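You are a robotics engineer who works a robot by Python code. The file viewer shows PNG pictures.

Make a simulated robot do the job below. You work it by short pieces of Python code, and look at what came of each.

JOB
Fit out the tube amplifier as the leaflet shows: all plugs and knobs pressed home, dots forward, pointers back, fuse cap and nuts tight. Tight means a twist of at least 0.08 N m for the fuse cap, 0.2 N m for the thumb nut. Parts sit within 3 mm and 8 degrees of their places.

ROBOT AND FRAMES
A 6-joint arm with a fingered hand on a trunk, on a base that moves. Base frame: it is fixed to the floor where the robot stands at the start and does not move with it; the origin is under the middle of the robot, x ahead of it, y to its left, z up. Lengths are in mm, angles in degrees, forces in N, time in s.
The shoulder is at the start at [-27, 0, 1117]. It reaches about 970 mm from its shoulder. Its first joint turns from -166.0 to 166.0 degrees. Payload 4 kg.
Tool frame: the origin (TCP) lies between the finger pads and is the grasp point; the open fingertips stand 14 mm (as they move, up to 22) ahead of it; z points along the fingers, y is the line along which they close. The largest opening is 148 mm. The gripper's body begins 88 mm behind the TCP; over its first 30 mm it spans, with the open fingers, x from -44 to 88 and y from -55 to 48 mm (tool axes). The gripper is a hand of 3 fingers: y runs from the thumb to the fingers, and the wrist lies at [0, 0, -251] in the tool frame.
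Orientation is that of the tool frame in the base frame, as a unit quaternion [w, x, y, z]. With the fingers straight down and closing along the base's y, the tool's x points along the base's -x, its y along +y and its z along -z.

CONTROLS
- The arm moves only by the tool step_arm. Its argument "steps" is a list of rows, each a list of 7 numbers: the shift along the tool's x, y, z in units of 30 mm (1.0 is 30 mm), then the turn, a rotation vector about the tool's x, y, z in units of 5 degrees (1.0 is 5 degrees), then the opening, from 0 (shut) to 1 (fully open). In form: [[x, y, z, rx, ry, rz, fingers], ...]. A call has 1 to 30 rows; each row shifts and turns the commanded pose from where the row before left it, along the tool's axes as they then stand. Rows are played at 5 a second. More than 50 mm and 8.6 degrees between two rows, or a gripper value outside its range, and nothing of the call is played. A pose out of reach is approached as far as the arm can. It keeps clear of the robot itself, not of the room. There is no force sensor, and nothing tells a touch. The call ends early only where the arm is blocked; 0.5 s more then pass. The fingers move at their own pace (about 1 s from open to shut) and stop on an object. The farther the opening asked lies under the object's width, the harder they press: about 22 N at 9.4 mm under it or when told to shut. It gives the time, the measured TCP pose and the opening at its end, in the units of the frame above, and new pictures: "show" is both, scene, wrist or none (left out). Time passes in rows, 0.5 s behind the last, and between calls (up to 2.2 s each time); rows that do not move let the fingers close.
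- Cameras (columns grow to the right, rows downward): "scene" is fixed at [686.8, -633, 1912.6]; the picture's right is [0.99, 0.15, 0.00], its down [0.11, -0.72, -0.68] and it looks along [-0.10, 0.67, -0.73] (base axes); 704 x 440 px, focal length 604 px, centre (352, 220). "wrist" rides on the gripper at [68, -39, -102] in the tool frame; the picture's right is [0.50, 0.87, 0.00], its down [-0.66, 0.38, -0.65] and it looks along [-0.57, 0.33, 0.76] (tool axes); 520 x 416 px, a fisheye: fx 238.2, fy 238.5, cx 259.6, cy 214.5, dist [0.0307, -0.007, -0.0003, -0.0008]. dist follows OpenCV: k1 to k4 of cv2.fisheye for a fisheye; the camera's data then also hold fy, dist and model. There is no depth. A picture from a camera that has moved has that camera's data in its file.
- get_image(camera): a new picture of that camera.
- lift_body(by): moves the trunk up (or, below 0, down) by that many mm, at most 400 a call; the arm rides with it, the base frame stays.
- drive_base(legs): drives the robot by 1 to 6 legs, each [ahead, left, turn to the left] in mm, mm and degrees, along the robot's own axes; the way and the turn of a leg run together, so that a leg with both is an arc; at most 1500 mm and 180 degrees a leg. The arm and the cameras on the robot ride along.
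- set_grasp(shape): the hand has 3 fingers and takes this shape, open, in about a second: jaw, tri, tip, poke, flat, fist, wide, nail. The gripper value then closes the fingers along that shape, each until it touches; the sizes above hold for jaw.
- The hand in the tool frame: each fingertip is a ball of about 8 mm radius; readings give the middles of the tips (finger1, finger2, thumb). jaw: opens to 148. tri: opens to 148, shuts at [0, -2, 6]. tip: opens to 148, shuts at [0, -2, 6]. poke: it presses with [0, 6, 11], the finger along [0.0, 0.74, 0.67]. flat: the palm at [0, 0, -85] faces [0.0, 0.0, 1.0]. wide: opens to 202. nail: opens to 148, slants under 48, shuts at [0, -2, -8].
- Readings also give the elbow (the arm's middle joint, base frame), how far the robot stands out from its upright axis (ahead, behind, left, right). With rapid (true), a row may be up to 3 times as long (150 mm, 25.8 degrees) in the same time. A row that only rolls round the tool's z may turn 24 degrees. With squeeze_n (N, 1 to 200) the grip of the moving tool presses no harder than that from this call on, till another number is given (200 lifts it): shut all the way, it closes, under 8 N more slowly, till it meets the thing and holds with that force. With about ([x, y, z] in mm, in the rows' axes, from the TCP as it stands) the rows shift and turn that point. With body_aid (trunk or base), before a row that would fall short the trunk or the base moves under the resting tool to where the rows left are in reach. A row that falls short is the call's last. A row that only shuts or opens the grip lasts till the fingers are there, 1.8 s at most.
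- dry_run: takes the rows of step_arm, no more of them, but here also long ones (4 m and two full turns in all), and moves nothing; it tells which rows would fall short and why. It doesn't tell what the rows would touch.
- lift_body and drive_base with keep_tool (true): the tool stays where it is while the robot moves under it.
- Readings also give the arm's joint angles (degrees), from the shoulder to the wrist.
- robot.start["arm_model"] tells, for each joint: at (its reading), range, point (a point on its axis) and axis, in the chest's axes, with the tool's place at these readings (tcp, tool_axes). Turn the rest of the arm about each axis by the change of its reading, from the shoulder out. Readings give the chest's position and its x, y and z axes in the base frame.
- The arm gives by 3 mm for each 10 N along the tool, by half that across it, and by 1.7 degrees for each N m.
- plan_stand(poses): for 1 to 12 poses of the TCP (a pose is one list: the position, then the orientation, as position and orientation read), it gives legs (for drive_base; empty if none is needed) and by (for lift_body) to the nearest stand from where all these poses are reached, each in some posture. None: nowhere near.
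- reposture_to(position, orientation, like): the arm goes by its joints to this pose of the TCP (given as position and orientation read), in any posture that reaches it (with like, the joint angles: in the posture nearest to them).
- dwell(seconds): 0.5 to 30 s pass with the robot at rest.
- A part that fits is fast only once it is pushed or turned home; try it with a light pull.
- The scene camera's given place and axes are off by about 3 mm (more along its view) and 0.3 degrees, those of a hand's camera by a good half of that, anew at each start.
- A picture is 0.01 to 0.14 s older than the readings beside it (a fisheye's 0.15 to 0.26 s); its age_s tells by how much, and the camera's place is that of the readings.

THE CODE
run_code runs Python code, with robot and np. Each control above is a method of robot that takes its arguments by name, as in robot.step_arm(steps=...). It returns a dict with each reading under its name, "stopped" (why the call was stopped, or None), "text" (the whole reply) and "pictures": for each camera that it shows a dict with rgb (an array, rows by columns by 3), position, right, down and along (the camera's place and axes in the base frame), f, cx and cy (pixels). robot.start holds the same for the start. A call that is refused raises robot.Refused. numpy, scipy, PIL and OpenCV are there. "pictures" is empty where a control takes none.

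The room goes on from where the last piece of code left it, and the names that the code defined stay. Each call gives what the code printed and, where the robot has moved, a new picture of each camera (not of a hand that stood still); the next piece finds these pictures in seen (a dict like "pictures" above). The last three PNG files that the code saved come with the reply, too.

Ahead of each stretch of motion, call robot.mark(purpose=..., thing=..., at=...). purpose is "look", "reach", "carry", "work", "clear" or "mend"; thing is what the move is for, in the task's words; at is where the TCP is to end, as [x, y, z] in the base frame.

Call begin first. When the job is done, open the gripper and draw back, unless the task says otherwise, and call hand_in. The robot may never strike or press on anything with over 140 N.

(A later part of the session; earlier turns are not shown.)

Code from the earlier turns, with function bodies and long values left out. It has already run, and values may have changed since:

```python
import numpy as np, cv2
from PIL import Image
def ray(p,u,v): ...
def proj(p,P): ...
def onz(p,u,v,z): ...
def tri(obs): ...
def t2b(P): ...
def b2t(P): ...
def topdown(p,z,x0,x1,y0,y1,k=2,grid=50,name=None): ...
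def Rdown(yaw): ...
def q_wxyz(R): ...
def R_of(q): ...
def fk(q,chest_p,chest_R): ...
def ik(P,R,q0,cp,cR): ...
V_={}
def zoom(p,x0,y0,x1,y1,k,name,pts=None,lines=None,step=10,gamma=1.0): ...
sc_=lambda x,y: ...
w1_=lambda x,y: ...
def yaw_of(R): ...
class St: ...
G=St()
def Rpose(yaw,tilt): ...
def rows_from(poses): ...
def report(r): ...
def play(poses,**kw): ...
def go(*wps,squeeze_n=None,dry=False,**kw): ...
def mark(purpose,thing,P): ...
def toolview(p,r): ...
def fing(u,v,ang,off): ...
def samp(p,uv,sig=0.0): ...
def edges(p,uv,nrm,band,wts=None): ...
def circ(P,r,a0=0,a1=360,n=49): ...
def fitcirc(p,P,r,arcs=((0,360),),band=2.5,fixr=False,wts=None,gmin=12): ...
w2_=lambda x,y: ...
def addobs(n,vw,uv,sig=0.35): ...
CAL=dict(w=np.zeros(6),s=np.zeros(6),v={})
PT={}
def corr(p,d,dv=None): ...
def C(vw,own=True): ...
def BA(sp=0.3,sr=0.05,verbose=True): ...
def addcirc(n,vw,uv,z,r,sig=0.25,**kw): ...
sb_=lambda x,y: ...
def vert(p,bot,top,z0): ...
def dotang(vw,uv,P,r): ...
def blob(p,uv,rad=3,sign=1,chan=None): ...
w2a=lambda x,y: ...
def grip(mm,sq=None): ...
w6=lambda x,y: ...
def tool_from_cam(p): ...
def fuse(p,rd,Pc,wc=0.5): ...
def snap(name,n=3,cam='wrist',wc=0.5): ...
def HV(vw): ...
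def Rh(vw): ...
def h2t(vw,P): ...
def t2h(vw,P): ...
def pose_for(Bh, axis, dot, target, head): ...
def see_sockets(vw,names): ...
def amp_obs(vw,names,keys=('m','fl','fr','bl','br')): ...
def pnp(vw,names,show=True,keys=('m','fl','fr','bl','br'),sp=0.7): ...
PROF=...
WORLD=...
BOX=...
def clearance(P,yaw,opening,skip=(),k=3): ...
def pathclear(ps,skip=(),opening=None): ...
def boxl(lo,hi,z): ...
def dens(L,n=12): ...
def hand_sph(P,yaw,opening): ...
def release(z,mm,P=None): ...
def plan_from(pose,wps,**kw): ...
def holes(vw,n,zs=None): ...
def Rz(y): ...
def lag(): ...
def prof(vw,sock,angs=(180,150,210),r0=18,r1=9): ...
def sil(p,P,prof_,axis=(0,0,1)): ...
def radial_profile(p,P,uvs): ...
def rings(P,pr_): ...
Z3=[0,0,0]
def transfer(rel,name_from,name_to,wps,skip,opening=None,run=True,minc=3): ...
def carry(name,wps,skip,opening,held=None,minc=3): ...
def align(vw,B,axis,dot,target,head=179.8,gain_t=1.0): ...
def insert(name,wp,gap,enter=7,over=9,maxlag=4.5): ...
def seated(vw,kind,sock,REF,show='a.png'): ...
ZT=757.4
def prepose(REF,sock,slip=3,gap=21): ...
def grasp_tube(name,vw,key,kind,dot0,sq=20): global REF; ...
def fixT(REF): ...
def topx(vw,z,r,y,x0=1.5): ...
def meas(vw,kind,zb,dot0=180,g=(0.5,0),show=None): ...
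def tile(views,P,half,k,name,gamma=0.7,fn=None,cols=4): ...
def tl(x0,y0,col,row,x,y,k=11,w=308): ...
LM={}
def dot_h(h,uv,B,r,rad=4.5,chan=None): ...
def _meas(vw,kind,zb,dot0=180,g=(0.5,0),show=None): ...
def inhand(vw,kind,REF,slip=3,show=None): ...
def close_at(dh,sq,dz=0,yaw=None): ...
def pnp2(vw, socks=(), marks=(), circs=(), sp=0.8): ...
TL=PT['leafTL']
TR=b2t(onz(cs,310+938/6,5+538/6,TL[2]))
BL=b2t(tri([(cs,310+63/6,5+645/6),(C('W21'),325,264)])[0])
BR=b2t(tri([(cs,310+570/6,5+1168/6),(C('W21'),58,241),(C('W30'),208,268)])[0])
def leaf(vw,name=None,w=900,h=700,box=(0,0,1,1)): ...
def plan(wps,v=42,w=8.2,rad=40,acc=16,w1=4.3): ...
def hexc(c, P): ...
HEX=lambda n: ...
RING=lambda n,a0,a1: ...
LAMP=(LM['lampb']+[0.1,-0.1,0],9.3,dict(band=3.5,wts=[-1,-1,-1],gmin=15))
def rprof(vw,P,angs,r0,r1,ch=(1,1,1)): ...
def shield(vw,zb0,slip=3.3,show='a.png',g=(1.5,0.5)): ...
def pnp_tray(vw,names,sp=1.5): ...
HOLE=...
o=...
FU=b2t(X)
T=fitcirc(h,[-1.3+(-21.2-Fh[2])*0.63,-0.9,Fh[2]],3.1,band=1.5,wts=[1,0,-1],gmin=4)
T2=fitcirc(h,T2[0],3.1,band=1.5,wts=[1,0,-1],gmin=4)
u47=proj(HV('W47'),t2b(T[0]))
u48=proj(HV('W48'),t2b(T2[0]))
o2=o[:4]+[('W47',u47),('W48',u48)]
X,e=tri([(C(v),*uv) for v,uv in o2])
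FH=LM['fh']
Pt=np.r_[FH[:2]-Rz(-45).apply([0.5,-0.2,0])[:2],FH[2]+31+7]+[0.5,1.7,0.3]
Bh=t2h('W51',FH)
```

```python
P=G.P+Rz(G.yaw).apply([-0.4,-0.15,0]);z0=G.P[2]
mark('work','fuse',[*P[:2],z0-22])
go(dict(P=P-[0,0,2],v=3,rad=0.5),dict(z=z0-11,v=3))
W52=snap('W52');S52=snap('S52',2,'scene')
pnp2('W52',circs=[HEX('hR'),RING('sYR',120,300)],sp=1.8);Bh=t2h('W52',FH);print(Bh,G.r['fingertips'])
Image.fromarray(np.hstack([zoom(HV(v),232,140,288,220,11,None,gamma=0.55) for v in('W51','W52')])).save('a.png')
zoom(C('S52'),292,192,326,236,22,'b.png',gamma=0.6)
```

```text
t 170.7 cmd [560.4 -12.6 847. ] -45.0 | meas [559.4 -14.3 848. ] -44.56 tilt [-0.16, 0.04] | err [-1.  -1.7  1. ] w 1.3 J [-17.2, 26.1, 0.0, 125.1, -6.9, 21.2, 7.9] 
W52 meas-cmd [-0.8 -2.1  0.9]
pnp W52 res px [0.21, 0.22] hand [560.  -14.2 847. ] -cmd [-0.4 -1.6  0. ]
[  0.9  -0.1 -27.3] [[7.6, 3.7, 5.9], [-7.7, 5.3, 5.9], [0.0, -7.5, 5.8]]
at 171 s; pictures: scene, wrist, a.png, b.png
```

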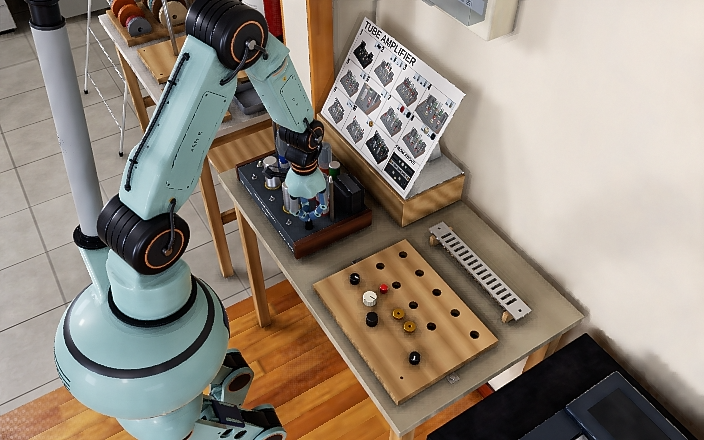

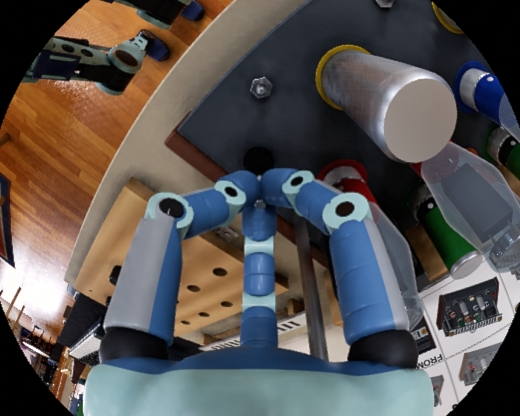

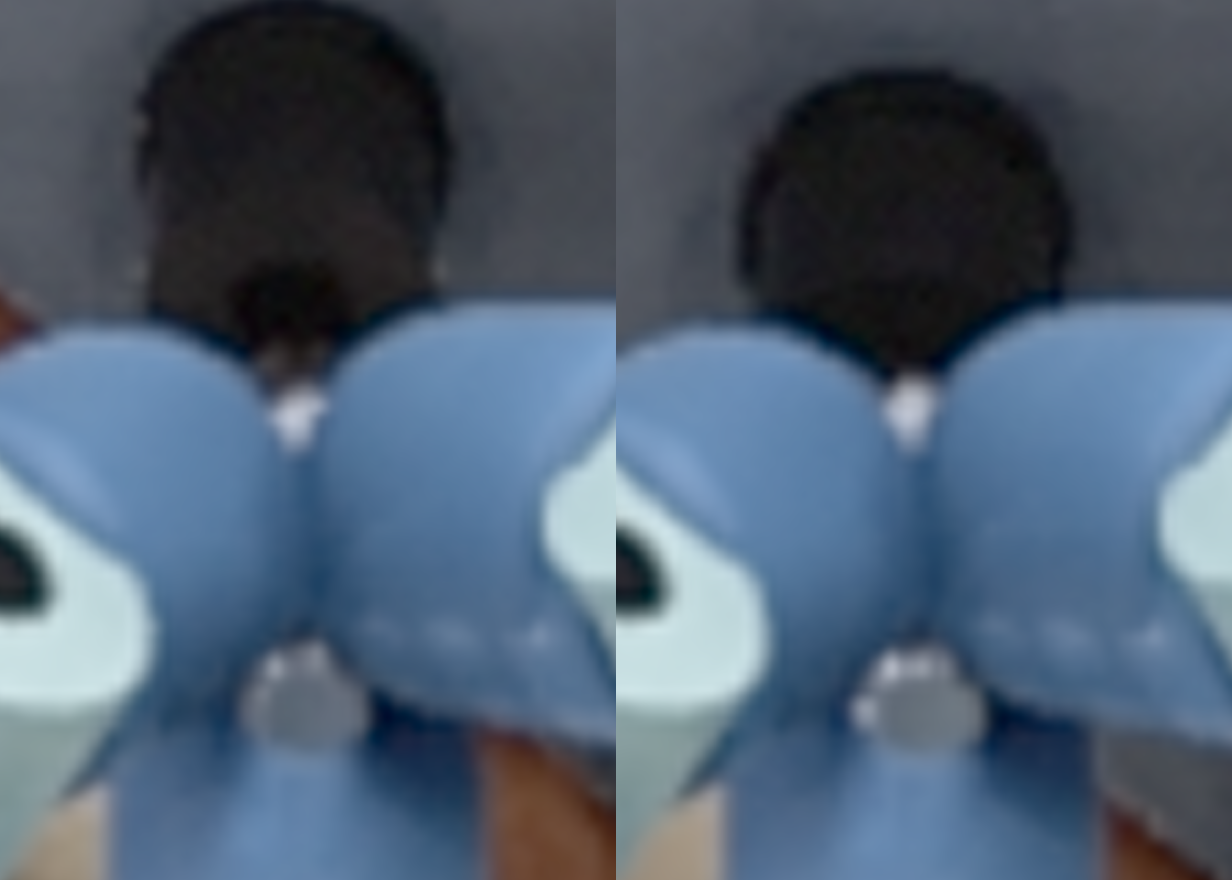

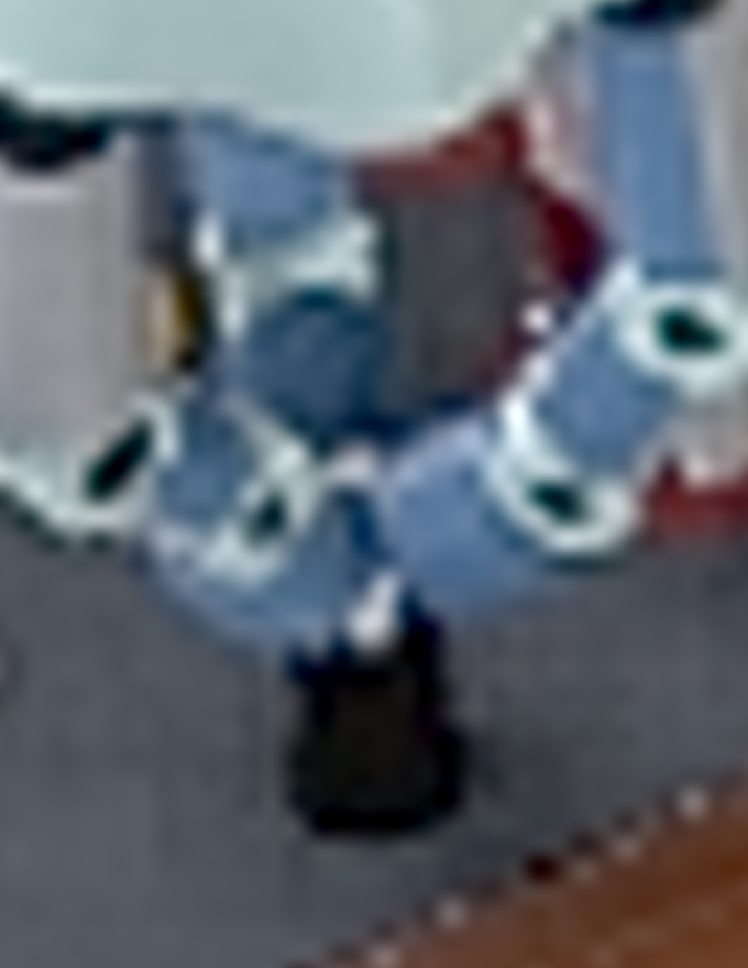

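```python
go(dict(z=835.5,v=5));L=lag();print(L)
W53=snap('W53')
mark('clear','fuse',G.P);play(release(G.P[2],20))
W54=snap('W54');pnp2('W54',circs=[HEX('hR'),RING('sYR',120,300)],sp=1.8);Bh=t2h('W54',FH);print(Bh)
Image.fromarray(np.hstack([zoom(HV('W53'),232,150,288,230,11,None,gamma=0.55),zoom(HV('W54'),232,150,288,230,11,None,gamma=0.55,lines=[circ(Bh,3.65),circ(Bh+[0,0,8],3.15)])])).save('a.png')
tile(['W1','W13','W23','W32','W44','W47','W48','W50'],[550.5,-311,768],32,5,'b.png',gamma=0.5,fn=rings([550.5,-311,ZT],[(0,13.5),(22,13.5)]))
```

```text
t 171.6 cmd [560.4 -12.6 835.5] -45.0 | meas [558.9 -14.6 837.6] -44.71 tilt [-0.04, -0.16] | err [-1.5 -2.   2.1] w 1.4 J [-17.1, 27.6, 0.0, 125.1, -7.3, 19.7, 8.3] 
[-1.3 -2.6  2.1]
W53 meas-cmd [-1.3 -2.6  2.1]
t 172.8 cmd [560.4 -12.6 835.5] -45.0 | meas [560.7 -13.7 836.1] -44.71 tilt [-0.1, -0.06] | err [ 0.2 -1.1  0.6] w 22.3 J [-17.1, 27.7, 0.0, 125.1, -7.4, 19.6, 8.4] 
W54 meas-cmd [-0.6 -1.6  0.7]
pnp W54 res px [0.18, 0.2] hand [559.4 -14.4 834.1] -cmd [-1.  -1.8 -1.4]
[  1.2   0.3 -14.3]
at 173 s; pictures: scene, wrist, a.png, b.png
```

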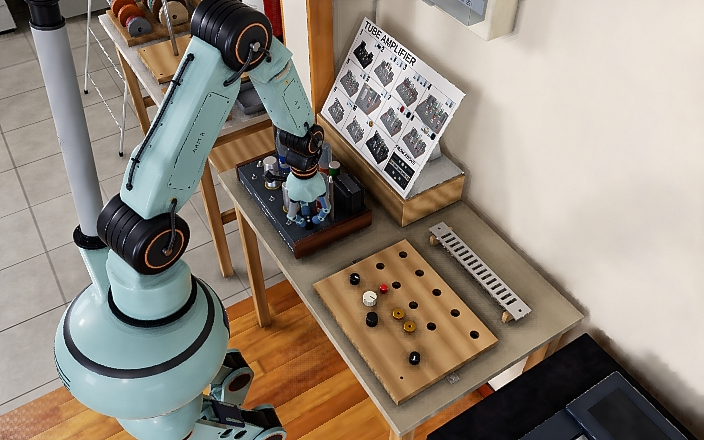

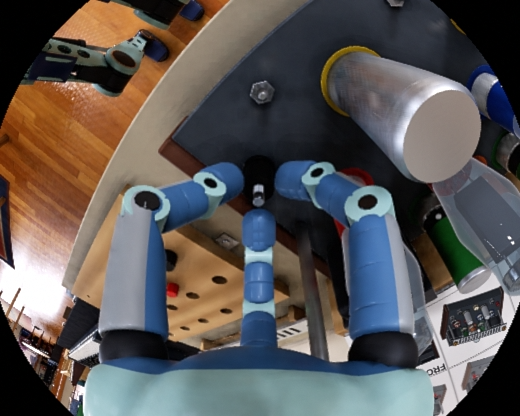

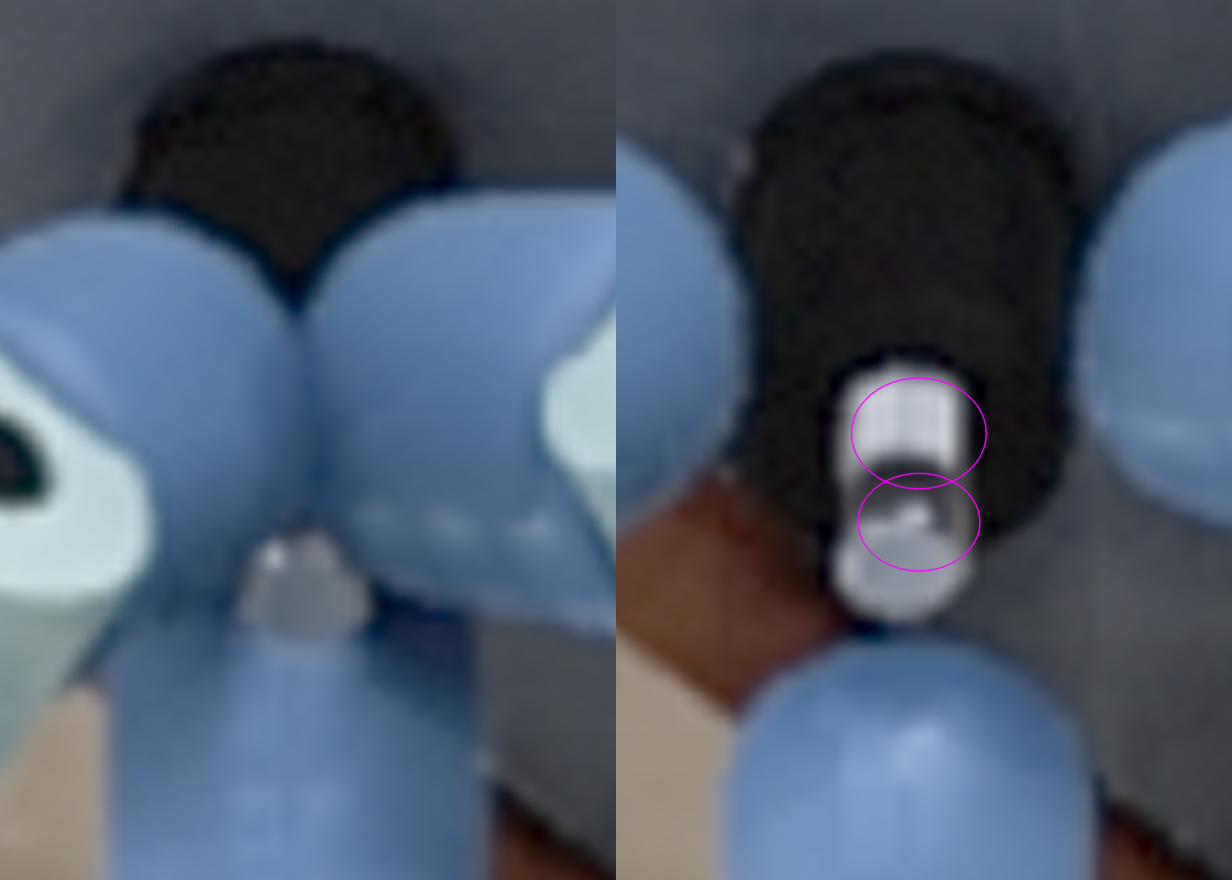

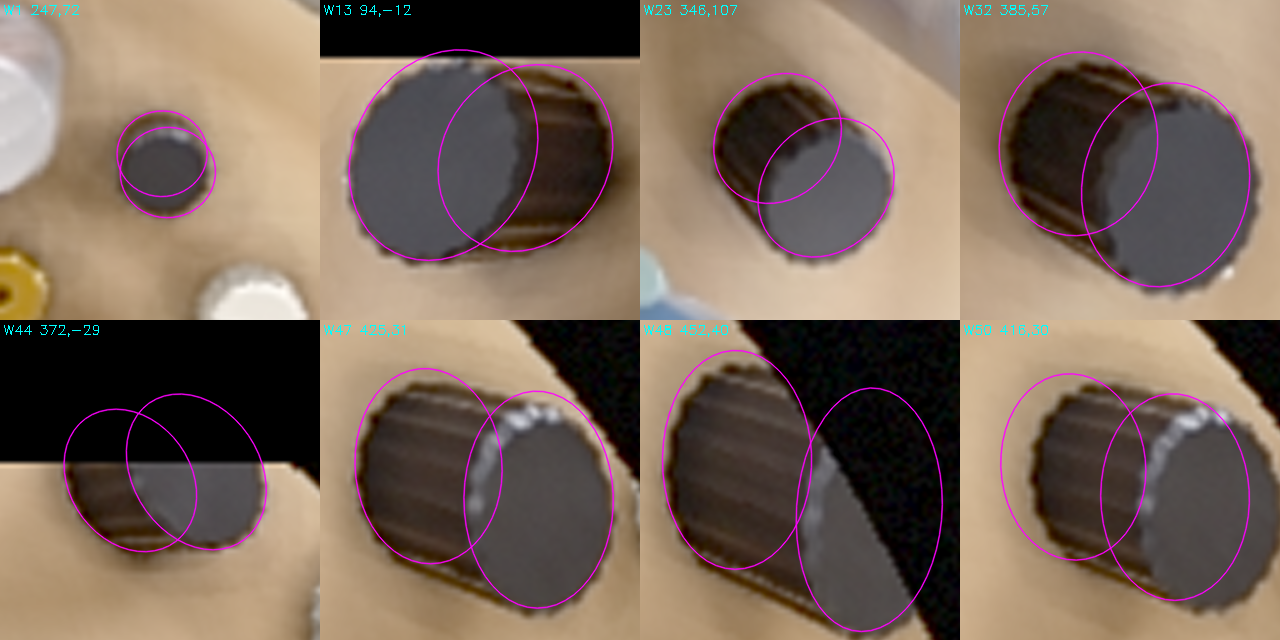

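```python
import inspect
print({k:(v[0],np.round(v[1],1).tolist()) for k,v in WORLD.items()})
print(PROF);print(BOX)
print(list(V_.keys()))
from PIL import Image
s=snap('S55',cam='scene');w=snap('W55',wc=0.5)
Image.fromarray(s['rgb'].astype(np.uint8)).resize((1408,880),Image.LANCZOS).save('s55.png')
Image.fromarray(w['rgb'].astype(np.uint8)).resize((1040,832),Image.LANCZOS).save('w55.png')
```

```text
{'cream': ('cream', [578.7, -260.0, 758.0]), 'bkA': ('bk', [582.0, -193.0, 758.0]), 'bkB': ('bk', [572.0, -441.0, 758.0]), 'cap': ('cap', [550.0, -311.0, 758.0]), 'jewel': ('jewel', [621.5, -253.5, 758.0]), 'nutA': ('nut', [608.5, -332.5, 758.0]), 'nutB': ('nut', [609.4, -373.7, 758.0]), 'greenA': ('green', [688.7, 171.4, 811.5]), 'postL': ('post', [620.3, 269.0, 792.0]), 'postR': ('post', [620.3, -27.0, 792.0]), 'fh': ('fh', [560.5, -15.0, 792.0]), 'sB1': ('sock', [620.8, 224.1, 792.5]), 'sB2': ('sock', [620.4, 157.8, 792.5]), 'sR1': ('sock', [620.3, 85.3, 792.5]), 'sR2': ('sock', [620.0, 19.1, 792.5]), 'sGL': ('sock', [688.6, 171.5, 792.5]), 'sO': ('sock', [688.7, 121.1, 792.5]), 'sGR': ('sock', [688.5, 70.9, 792.5]), 'sYL': ('sock', [556.3, 174.4, 792.5]), 'sYR': ('sock', [556.0, 70.0, 792.5]), 'greenB': ('green', [688.7, 70.6, 811.8]), 'rect': ('rect', [688.8, 120.7, 811.8]), 'blueA': ('tube', [621.0, 223.6, 811.8]), 'blueB': ('tube', [620.6, 157.2, 811.8]), 'redA': ('tube', [620.5, 84.9, 811.8]), 'redB': ('tube', [620.3, 18.7, 811.8]), 'yelA': ('yel', [556.3, 69.1, 811.8]), 'yelB': ('yel', [556.4, 173.5, 811.8]), 'shA': ('shield', [556.4, 173.5, 796.0]), 'shB': ('shield', [556.3, 69.1, 796.0])}
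{'tube': [(0, 16), (26, 16), (62, 21), (88, 14), (99, 14), (106, 8)], 'rect': [(0, 16), (26, 16), (36, 19), (88, 19), (102, 9)], 'green': [(0, 14.6), (67, 14.6)], 'yel': [(0, 14), (54, 14), (64, 6)], 'shield': [(0, 18.2), (82, 18.2)], 'post': [(0, 4.5), (140, 4.5), (141, 3), (157, 3)], 'cream': [(0, 16), (17, 16)], 'bk': [(0, 12), (19, 12)], 'cap': [(0, 14), (22, 14)], 'jewel': [(0, 9), (16, 9)], 'nut': [(0, 14), (14, 14)], 'fuse': [(0, 3), (16, 3)], 'sock': [(0, 16), (19, 16)], 'fh': [(0, 9), (28, 9)]}
{'trL': ([664, 204, 790], [720, 279, 866]), 'trR': ([664, -37, 790], [720, 37, 866]), 'deck': ([495, -45, 740], [720, 288, 793]), 'tray': ([483, -503, 740], [760, -150, 758]), 'stand': ([765, -110, 740], [975, 340, 825]), 'guard': ([820, -490, 740], [872, -160, 775])}
['W1', 'S1', 'W2', 'S2', 'S0', 'W0', 'W3', 'W4', 'W5', 'S5', 'W6', 'S6', 'W7', 'S7', 'W7b', 'W8', 'S8', 'W9', 'W10', 'S10', 'W11', 'W12', 'W13', 'W14', 'S14', 'W15', 'W16', 'W17', 'W18', 'W19', 'W20', 'S20', 'W21', 'W22', 'W23', 'W24', 'W25', 'W26', 'W27', 'W28', 'W29', 'W30', 'W31', 'W32', 'W33', 'S33', 'W34', 'W35', 'W36', 'W37', 'W38', 'S38', 'W39', 'W40', 'W41', 'W42', 'W43', 'W44', 'W45', 'W46', 'W47', 'W48', 'S48', 'W49', 'W50', 'S50', 'W51', 'S51', 'W52', 'S52', 'W53', 'W54']
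W55 meas-cmd [-0.6 -1.6  0.7]
at 173 s; pictures: s55.png, w55.png
```

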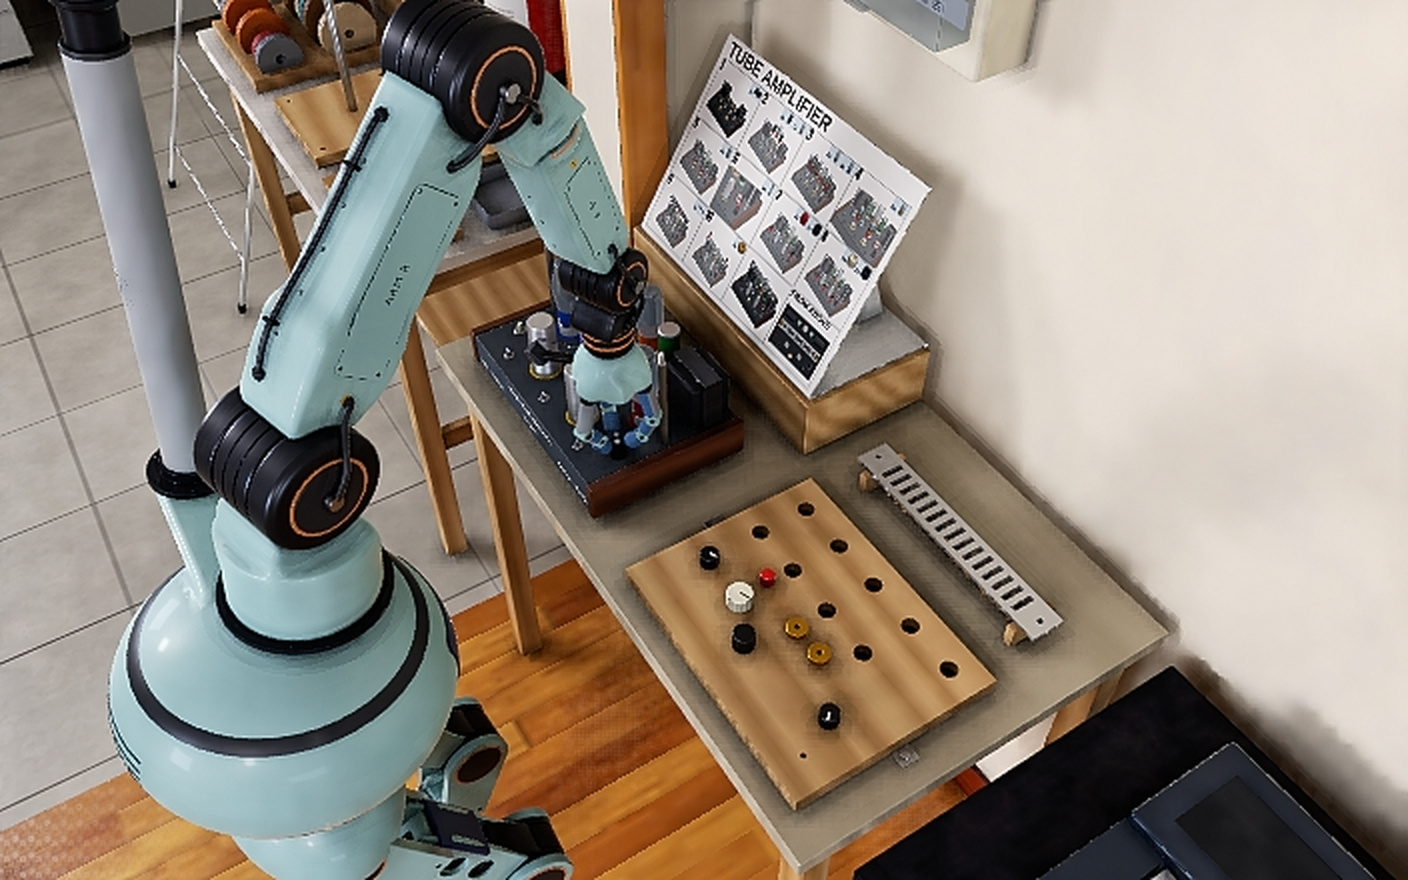

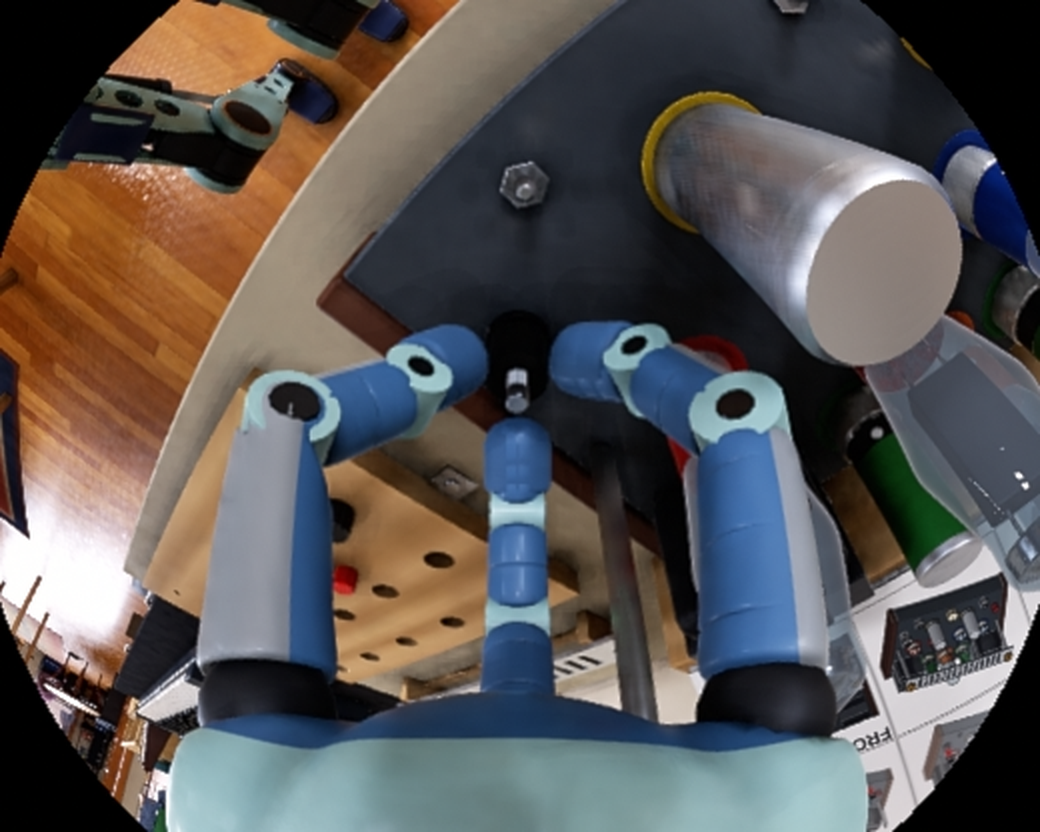

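```python
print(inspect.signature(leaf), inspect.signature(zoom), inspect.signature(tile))
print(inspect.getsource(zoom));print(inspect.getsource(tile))
print(TL,TR,BL,BR)
# which views see the leaflet panel 6 largest
def PL(u,v): return (TL*(1-u)+TR*u)*(1-v)+(BL*(1-u)+BR*u)*v
res=[]
for k,p in V_.items():
    if p.get('model')!='fisheye': continue
    try:
        c=C(k);q=proj(c,t2b(np.array([PL(0.25,0.4),PL(0.5,0.4),PL(0.5,0.7),PL(0.25,0.7)])))
        ok=(q[:,0]>0).all() and (q[:,0]<520).all() and (q[:,1]>0).all() and (q[:,1]<416).all()
        res.append((round(cv2.contourArea(q.astype(np.float32))),k,ok,np.round(q.mean(0)).tolist()))
    except Exception as e: pass
print(sorted(res,reverse=True)[:30])
```

```text
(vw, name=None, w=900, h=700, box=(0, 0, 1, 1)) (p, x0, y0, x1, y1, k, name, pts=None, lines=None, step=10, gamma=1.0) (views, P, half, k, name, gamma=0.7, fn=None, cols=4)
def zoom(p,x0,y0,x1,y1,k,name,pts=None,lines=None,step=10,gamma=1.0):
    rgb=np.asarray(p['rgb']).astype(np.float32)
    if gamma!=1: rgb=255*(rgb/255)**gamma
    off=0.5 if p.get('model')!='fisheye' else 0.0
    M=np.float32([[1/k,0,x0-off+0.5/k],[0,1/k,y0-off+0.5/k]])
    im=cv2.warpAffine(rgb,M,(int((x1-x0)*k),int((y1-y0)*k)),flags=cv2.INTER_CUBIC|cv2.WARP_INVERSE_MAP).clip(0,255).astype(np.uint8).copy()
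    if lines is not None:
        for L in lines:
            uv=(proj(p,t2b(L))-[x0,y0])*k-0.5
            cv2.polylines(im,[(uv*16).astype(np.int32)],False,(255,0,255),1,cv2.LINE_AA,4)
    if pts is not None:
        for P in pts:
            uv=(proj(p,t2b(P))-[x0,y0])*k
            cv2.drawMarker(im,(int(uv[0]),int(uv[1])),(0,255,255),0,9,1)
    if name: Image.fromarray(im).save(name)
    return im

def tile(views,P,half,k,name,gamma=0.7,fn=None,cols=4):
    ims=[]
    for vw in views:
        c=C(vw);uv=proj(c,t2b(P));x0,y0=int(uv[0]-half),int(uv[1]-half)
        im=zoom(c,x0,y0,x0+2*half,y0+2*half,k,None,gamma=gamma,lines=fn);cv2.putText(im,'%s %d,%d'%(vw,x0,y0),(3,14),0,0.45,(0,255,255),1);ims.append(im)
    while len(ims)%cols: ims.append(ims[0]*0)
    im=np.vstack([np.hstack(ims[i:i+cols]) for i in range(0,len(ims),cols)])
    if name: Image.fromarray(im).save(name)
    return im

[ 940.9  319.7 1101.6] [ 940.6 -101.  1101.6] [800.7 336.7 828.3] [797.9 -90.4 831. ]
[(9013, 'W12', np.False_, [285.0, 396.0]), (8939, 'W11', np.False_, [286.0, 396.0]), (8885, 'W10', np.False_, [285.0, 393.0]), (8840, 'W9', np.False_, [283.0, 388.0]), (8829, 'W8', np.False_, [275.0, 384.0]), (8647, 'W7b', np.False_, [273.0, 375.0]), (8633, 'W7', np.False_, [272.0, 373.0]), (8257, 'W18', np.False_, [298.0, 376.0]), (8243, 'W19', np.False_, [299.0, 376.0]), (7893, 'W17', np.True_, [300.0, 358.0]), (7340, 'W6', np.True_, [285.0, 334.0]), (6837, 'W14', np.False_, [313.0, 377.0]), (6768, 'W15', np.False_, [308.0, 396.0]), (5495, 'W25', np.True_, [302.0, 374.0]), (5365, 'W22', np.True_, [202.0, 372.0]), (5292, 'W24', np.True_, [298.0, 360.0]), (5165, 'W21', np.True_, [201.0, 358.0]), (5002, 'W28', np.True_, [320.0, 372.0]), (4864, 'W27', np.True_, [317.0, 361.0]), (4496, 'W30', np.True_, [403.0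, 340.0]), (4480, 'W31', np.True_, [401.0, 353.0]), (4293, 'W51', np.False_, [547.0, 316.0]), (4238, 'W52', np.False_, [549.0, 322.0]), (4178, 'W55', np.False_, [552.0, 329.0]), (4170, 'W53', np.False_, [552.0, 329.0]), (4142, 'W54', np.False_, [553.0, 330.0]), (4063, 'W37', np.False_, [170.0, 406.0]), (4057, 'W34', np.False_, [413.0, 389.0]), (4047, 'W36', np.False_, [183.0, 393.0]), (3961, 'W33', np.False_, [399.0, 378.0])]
at 173 s; pictures: none, as the robot has not moved
```

```python
ims=[leaf(v,None,800,420,(0.22,0.36,0.78,0.70)) for v in ('W17','W6','W25','W22','W28','W30')]
Image.fromarray(np.vstack([np.hstack(ims[:2]),np.hstack(ims[2:4]),np.hstack(ims[4:])])).save('l67.png')
tile(['W51','W52','W53','W54','W55'],np.array([560.5,-15,825]),34,6,'fz.png',gamma=0.6,cols=3)
```

```text
at 173 s; pictures: l67.png, fz.png
```

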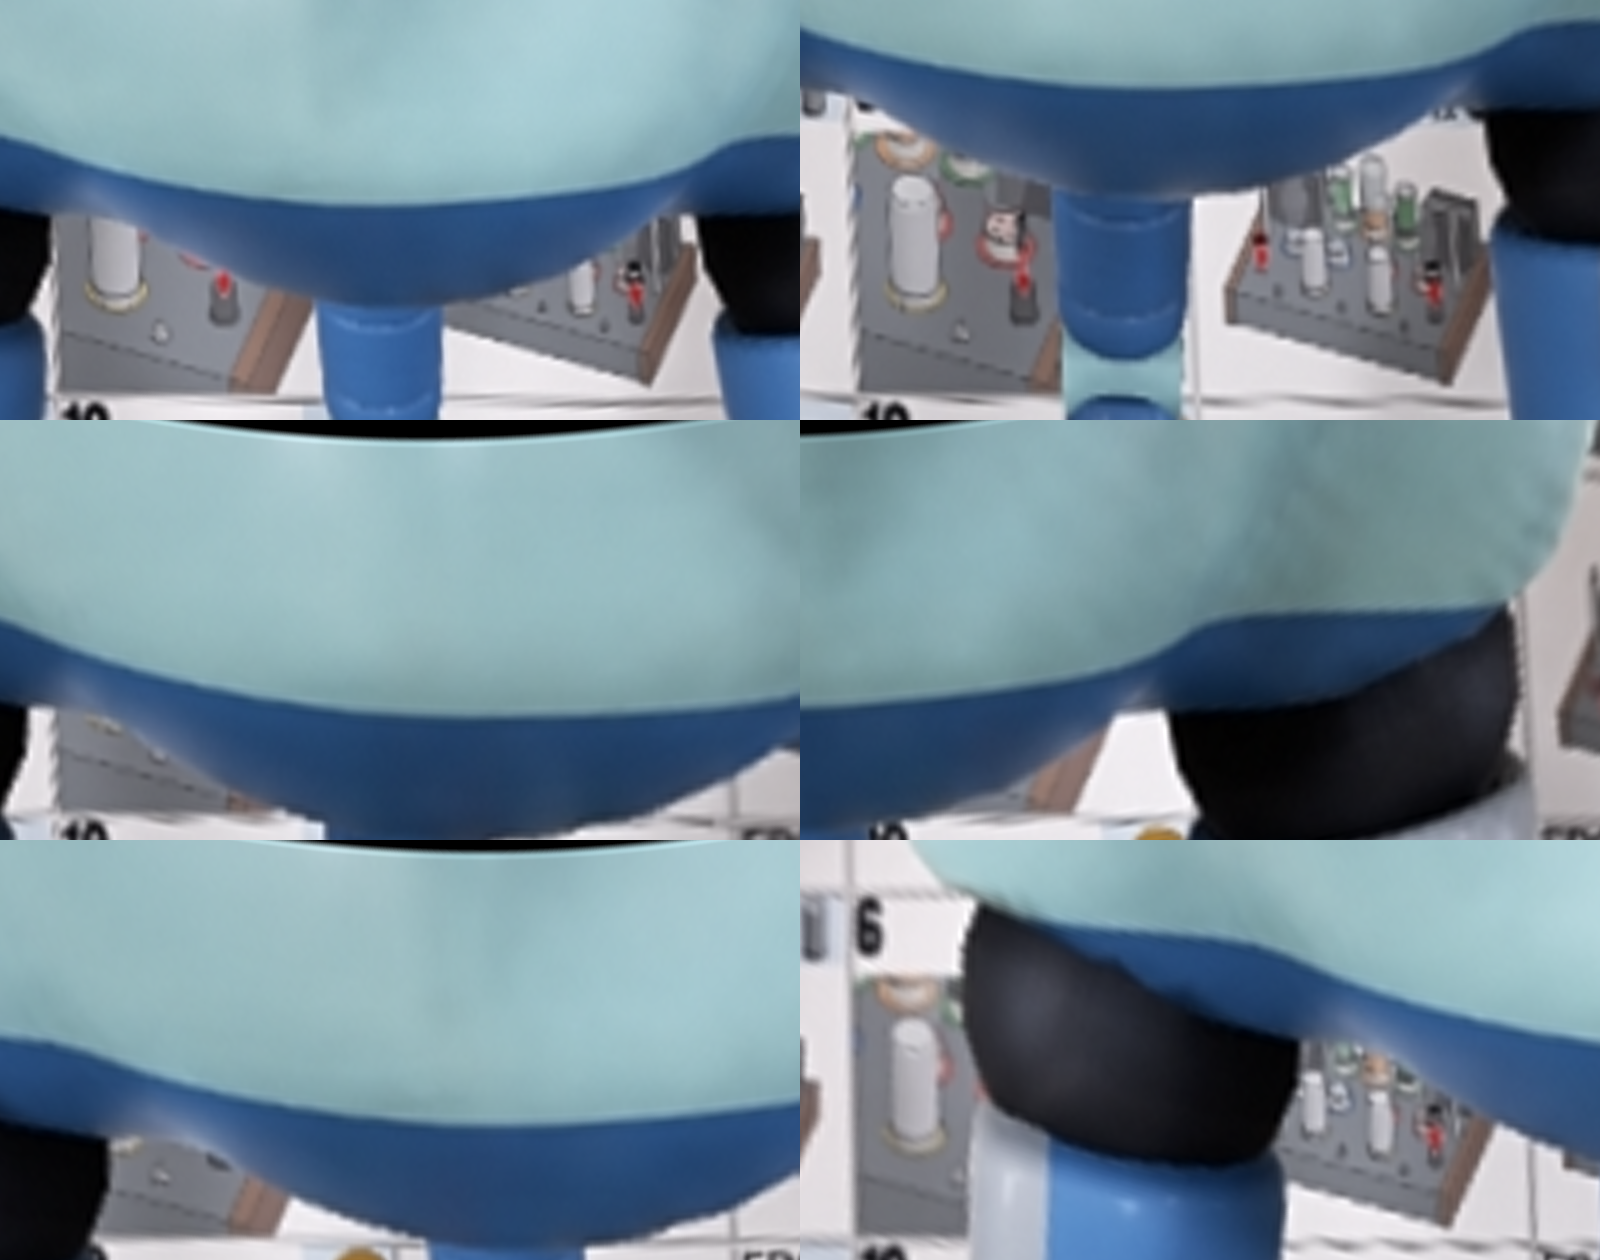

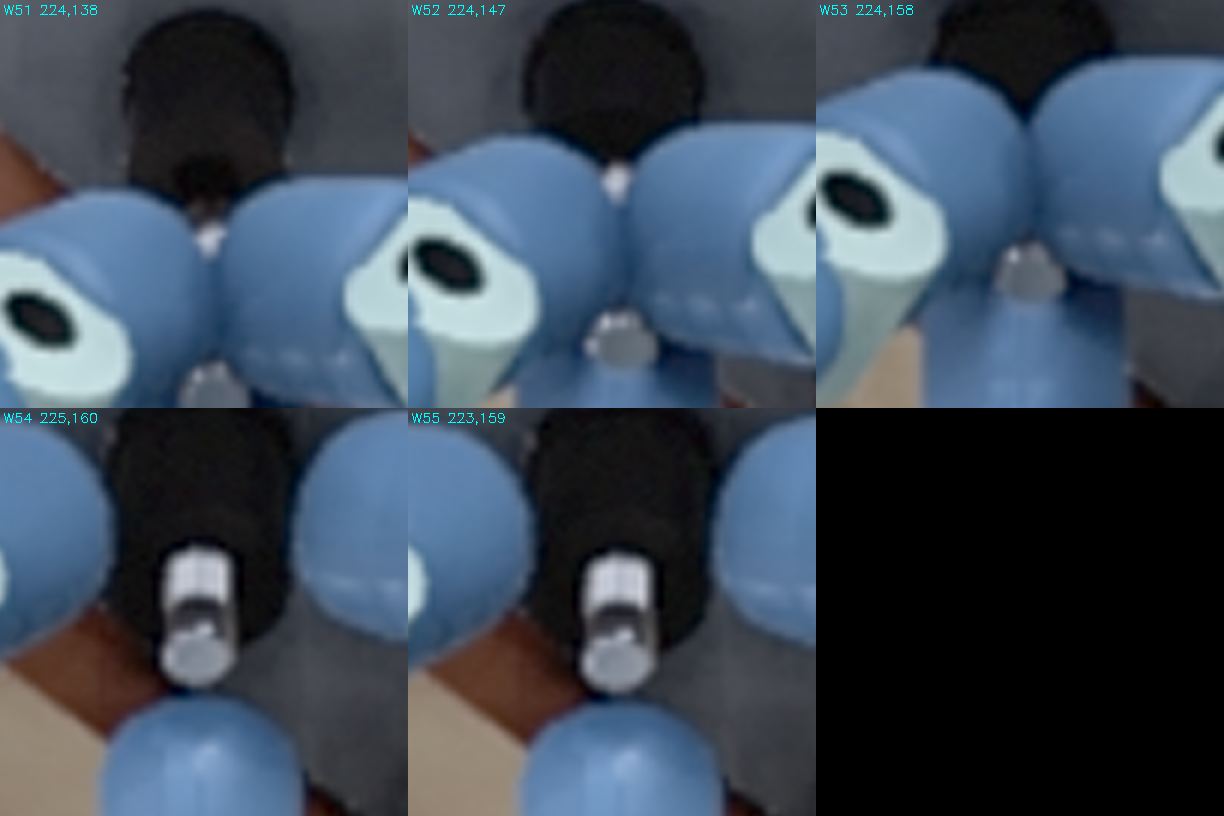

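```python
print(LAMP)
pnp2('W55',marks=[],circs=[RING('sYR',*(-200,-90))]+[],sp=0.8) if False else None
print(CAL['v'].keys())
for k in ('W51','W52','W53','W54'):
    print(k,Rh(k)[1],CAL['v'].get(k))
c=C('W55');uv=np.array([223+(617-408)/6,159+(663-408)/6]);print(uv)
o,d=ray(c,*uv);o=b2t(o);d=b2t(ray(c,*uv)[0]+d)-o
F=LM['fh'];t=((F[:2]-o[:2])@d[:2])/(d[:2]@d[:2]);print(o+t*d)
uvb=np.array([223+(617-408)/6,159+(550-408)/6]);print(b2t(onz(c,*uvb,819.7)))
zoom(c,225,150,295,220,12,'fz.png',gamma=0.6,lines=[circ(F,3.6),circ(F,9.5),circ([*F[:2],834.5],3.15)])
```

```text
(array([560.7, 257.8, 797.4]), 9.3, {'band': 3.5, 'wts': [-1, -1, -1], 'gmin': 15})
dict_keys(['W0', 'W1', 'W2', 'W3', 'W5', 'W6', 'W7', 'W8', 'W9', 'W10', 'W11', 'W12', 'W13', 'W14', 'W15', 'W17', 'W18', 'W19', 'W16', 'W20', 'W21', 'W22', 'W24', 'W25', 'W27', 'W28', 'W30', 'W31', 'W33', 'W34', 'W36', 'W37', 'W40', 'W41', 'W42', 'W43', 'W45', 'W46', 'W44', 'W39', 'W38', 'W35', 'W47', 'W48', 'W51', 'W52', 'W54'])
W51 [560.8 -14.9 856.4] [ 0.9 -0.7 -1.6 -0.1 -0.   0.2]
W52 [560.  -14.2 847. ] [ 0.3 -0.5 -0.4 -0.  -0.   0. ]
W53 [559.8 -13.9 836.5] None
W54 [559.4 -14.4 834.1] [ 0.1 -1.2 -1.8 -0.   0.   0. ]
[257.8 201.5]
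[560.7 -14.8 832.9]
[557.9 -12.1 819.7]
at 173 s; pictures: fz.png
```

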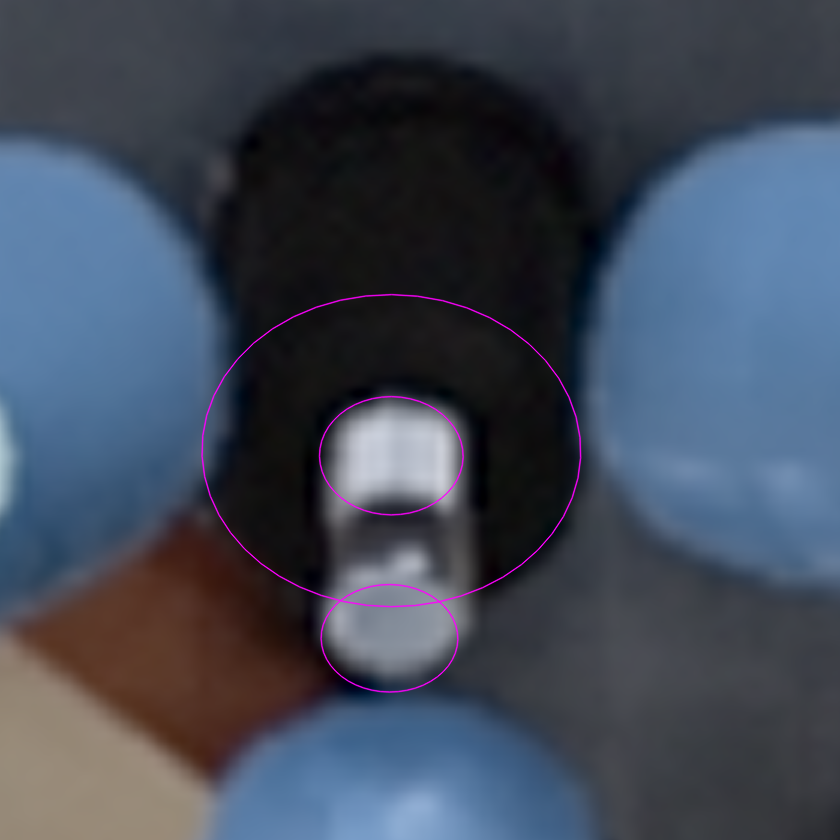

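```python
xy=G.P[:2]+[0.5,-0.4]
mark('work','fuse',[*xy,841.5])
y=G.yaw
ps=[(np.r_[xy,843],y,Z3,20/148),(np.r_[xy,851],y,Z3,20/148),(np.r_[xy,851],y,Z3,0.0),(np.r_[xy,847],y,Z3,0.0),(np.r_[xy,844],y,Z3,0.0),(np.r_[xy,841.5],y,Z3,0.0)]
r=play(ps,squeeze_n=22);print(r['fingertips'])
w=snap('W56',wc=0);print(lag(),lag())
zoom(C('W56'),215,120,305,230,8,'fz.png',gamma=0.6)
```

```text
t 175.6 cmd [560.9 -13.  841.5] -45.0 | meas [561.3 -14.3 846.6] -44.56 tilt [-0.1, -0.06] | err [ 0.3 -1.3  5.1] w 0.0 J [-17.1, 26.4, 0.0, 125.0, -7.0, 20.9, 7.8] 
[[4.7, 6.0, 6.4], [-5.3, 5.1, 6.0], [-0.4, -4.9, 6.1]]
W56 meas-cmd [-0.1 -1.8  4.6]
[-0.1 -1.8  4.6] [-0.1 -1.8  4.6]
at 176 s; pictures: scene, wrist, fz.png
```

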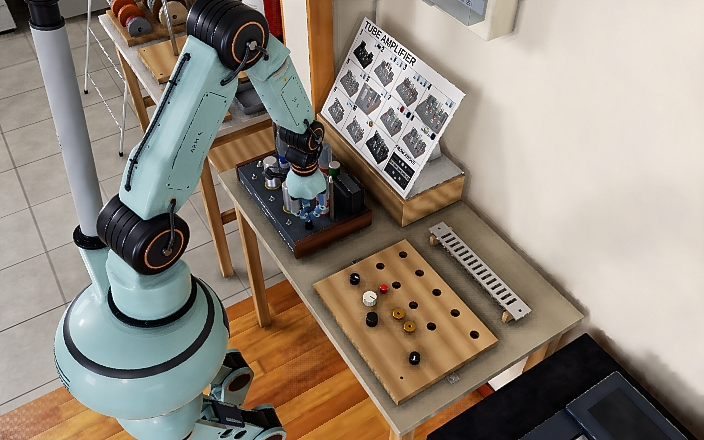

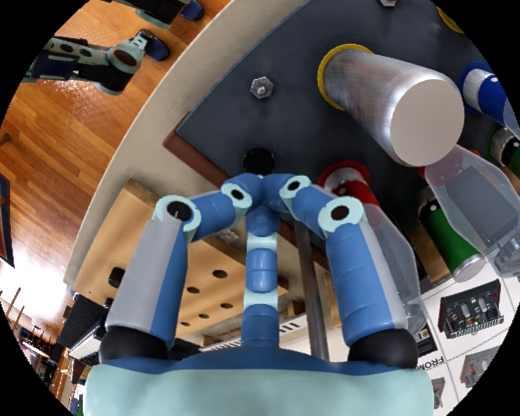

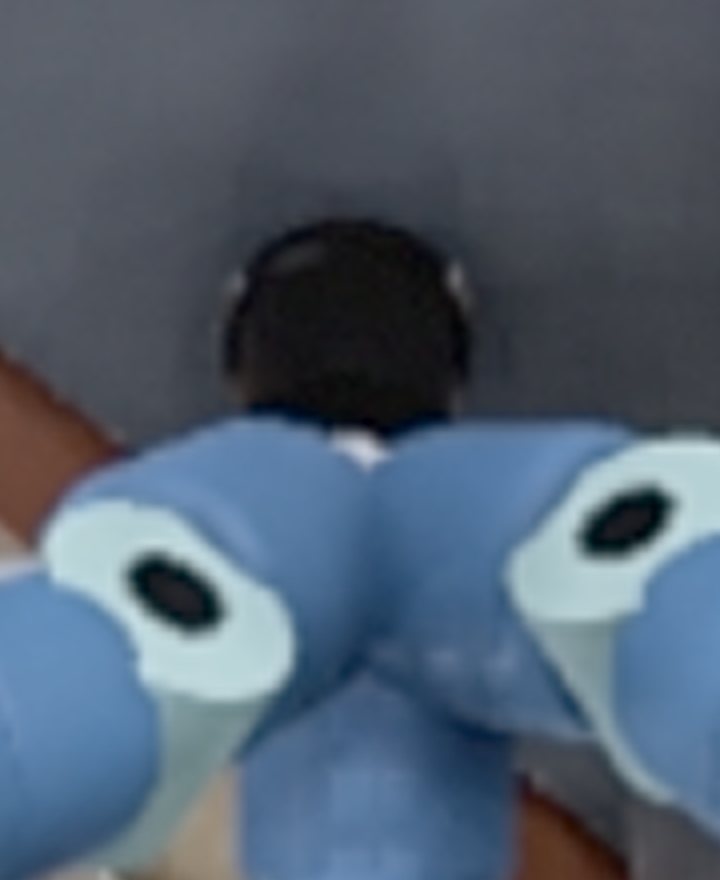

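```python
def best_views(P,n=8,maxang=62):
    res=[]
    for k,p in V_.items():
        if p.get('model')!='fisheye': continue
        c=C(k);v=t2b(P)-c['position'];d=np.linalg.norm(v);a=np.degrees(np.arccos(v@c['along']/d));uv=proj(c,t2b(P))
        if a<maxang and 5<uv[1]<345: res.append((round(d),k,np.round(uv).tolist()))
    return sorted(res)[:n]
J=np.array([622.3,-253.8,766]);bv=best_views(J,16);print(bv)
tile([b[1] for b in bv],J,20,8,'jw.png',gamma=0.8,cols=4)
Cp=np.array([551,-310.5,770]);bv=best_views(Cp,16);print(bv)
tile([b[1] for b in bv],Cp,26,6,'cp.png',gamma=0.5,cols=4)
L=LM['lamp']-[0,0,5];bv=best_views(L,12);print(bv)
tile([b[1] for b in bv],L,20,8,'lp.png',gamma=0.7,cols=4)
```

```text
[(160, 'W3', [301.0, 56.0]), (160, 'W4', [301.0, 56.0]), (170, 'W32', [310.0, 163.0]), (194, 'W26', [264.0, 10.0]), (196, 'W16', [366.0, 25.0]), (203, 'W20', [181.0, 11.0]), (231, 'W29', [107.0, 9.0]), (237, 'W5', [287.0, 51.0]), (241, 'W2', [281.0, 55.0]), (244, 'W23', [306.0, 198.0]), (276, 'W38', [338.0, 236.0]), (281, 'W44', [458.0, 76.0]), (299, 'W39', [339.0, 229.0]), (362, 'W54', [172.0, 290.0]), (363, 'W53', [172.0, 289.0]), (363, 'W55', [172.0, 289.0])]
[(164, 'W49', [482.0, 74.0]), (177, 'W13', [126.0, 18.0]), (177, 'W32', [418.0, 91.0]), (178, 'W47', [460.0, 64.0]), (185, 'W50', [451.0, 63.0]), (215, 'W38', [327.0, 170.0]), (230, 'W23', [379.0, 141.0]), (237, 'W39', [330.0, 167.0]), (264, 'W29', [61.0, 97.0]), (359, 'W1', [280.0, 105.0]), (393, 'W54', [116.0, 283.0]), (394, 'W53', [116.0, 282.0]), (394, 'W55', [116.0, 283.0]), (397, 'W56', [118.0, 276.0]), (399, 'W52', [118.0, 276.0]), (402, 'W51', [120.0, 271.0])]
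[(211, 'W37', [349.0, 198.0]), (212, 'W22', [308.0, 70.0]), (216, 'W43', [350.0, 183.0]), (217, 'W42', [350.0, 183.0]), (224, 'W25', [366.0, 56.0]), (229, 'W36', [343.0, 178.0]), (232, 'W21', [303.0, 70.0]), (232, 'W41', [344.0, 171.0]), (239, 'W19', [437.0, 19.0]), (239, 'W34', [473.0, 97.0]), (240, 'W18', [436.0, 18.0]), (246, 'W24', [357.0, 57.0])]
at 176 s; pictures: jw.png, cp.png, lp.png
```

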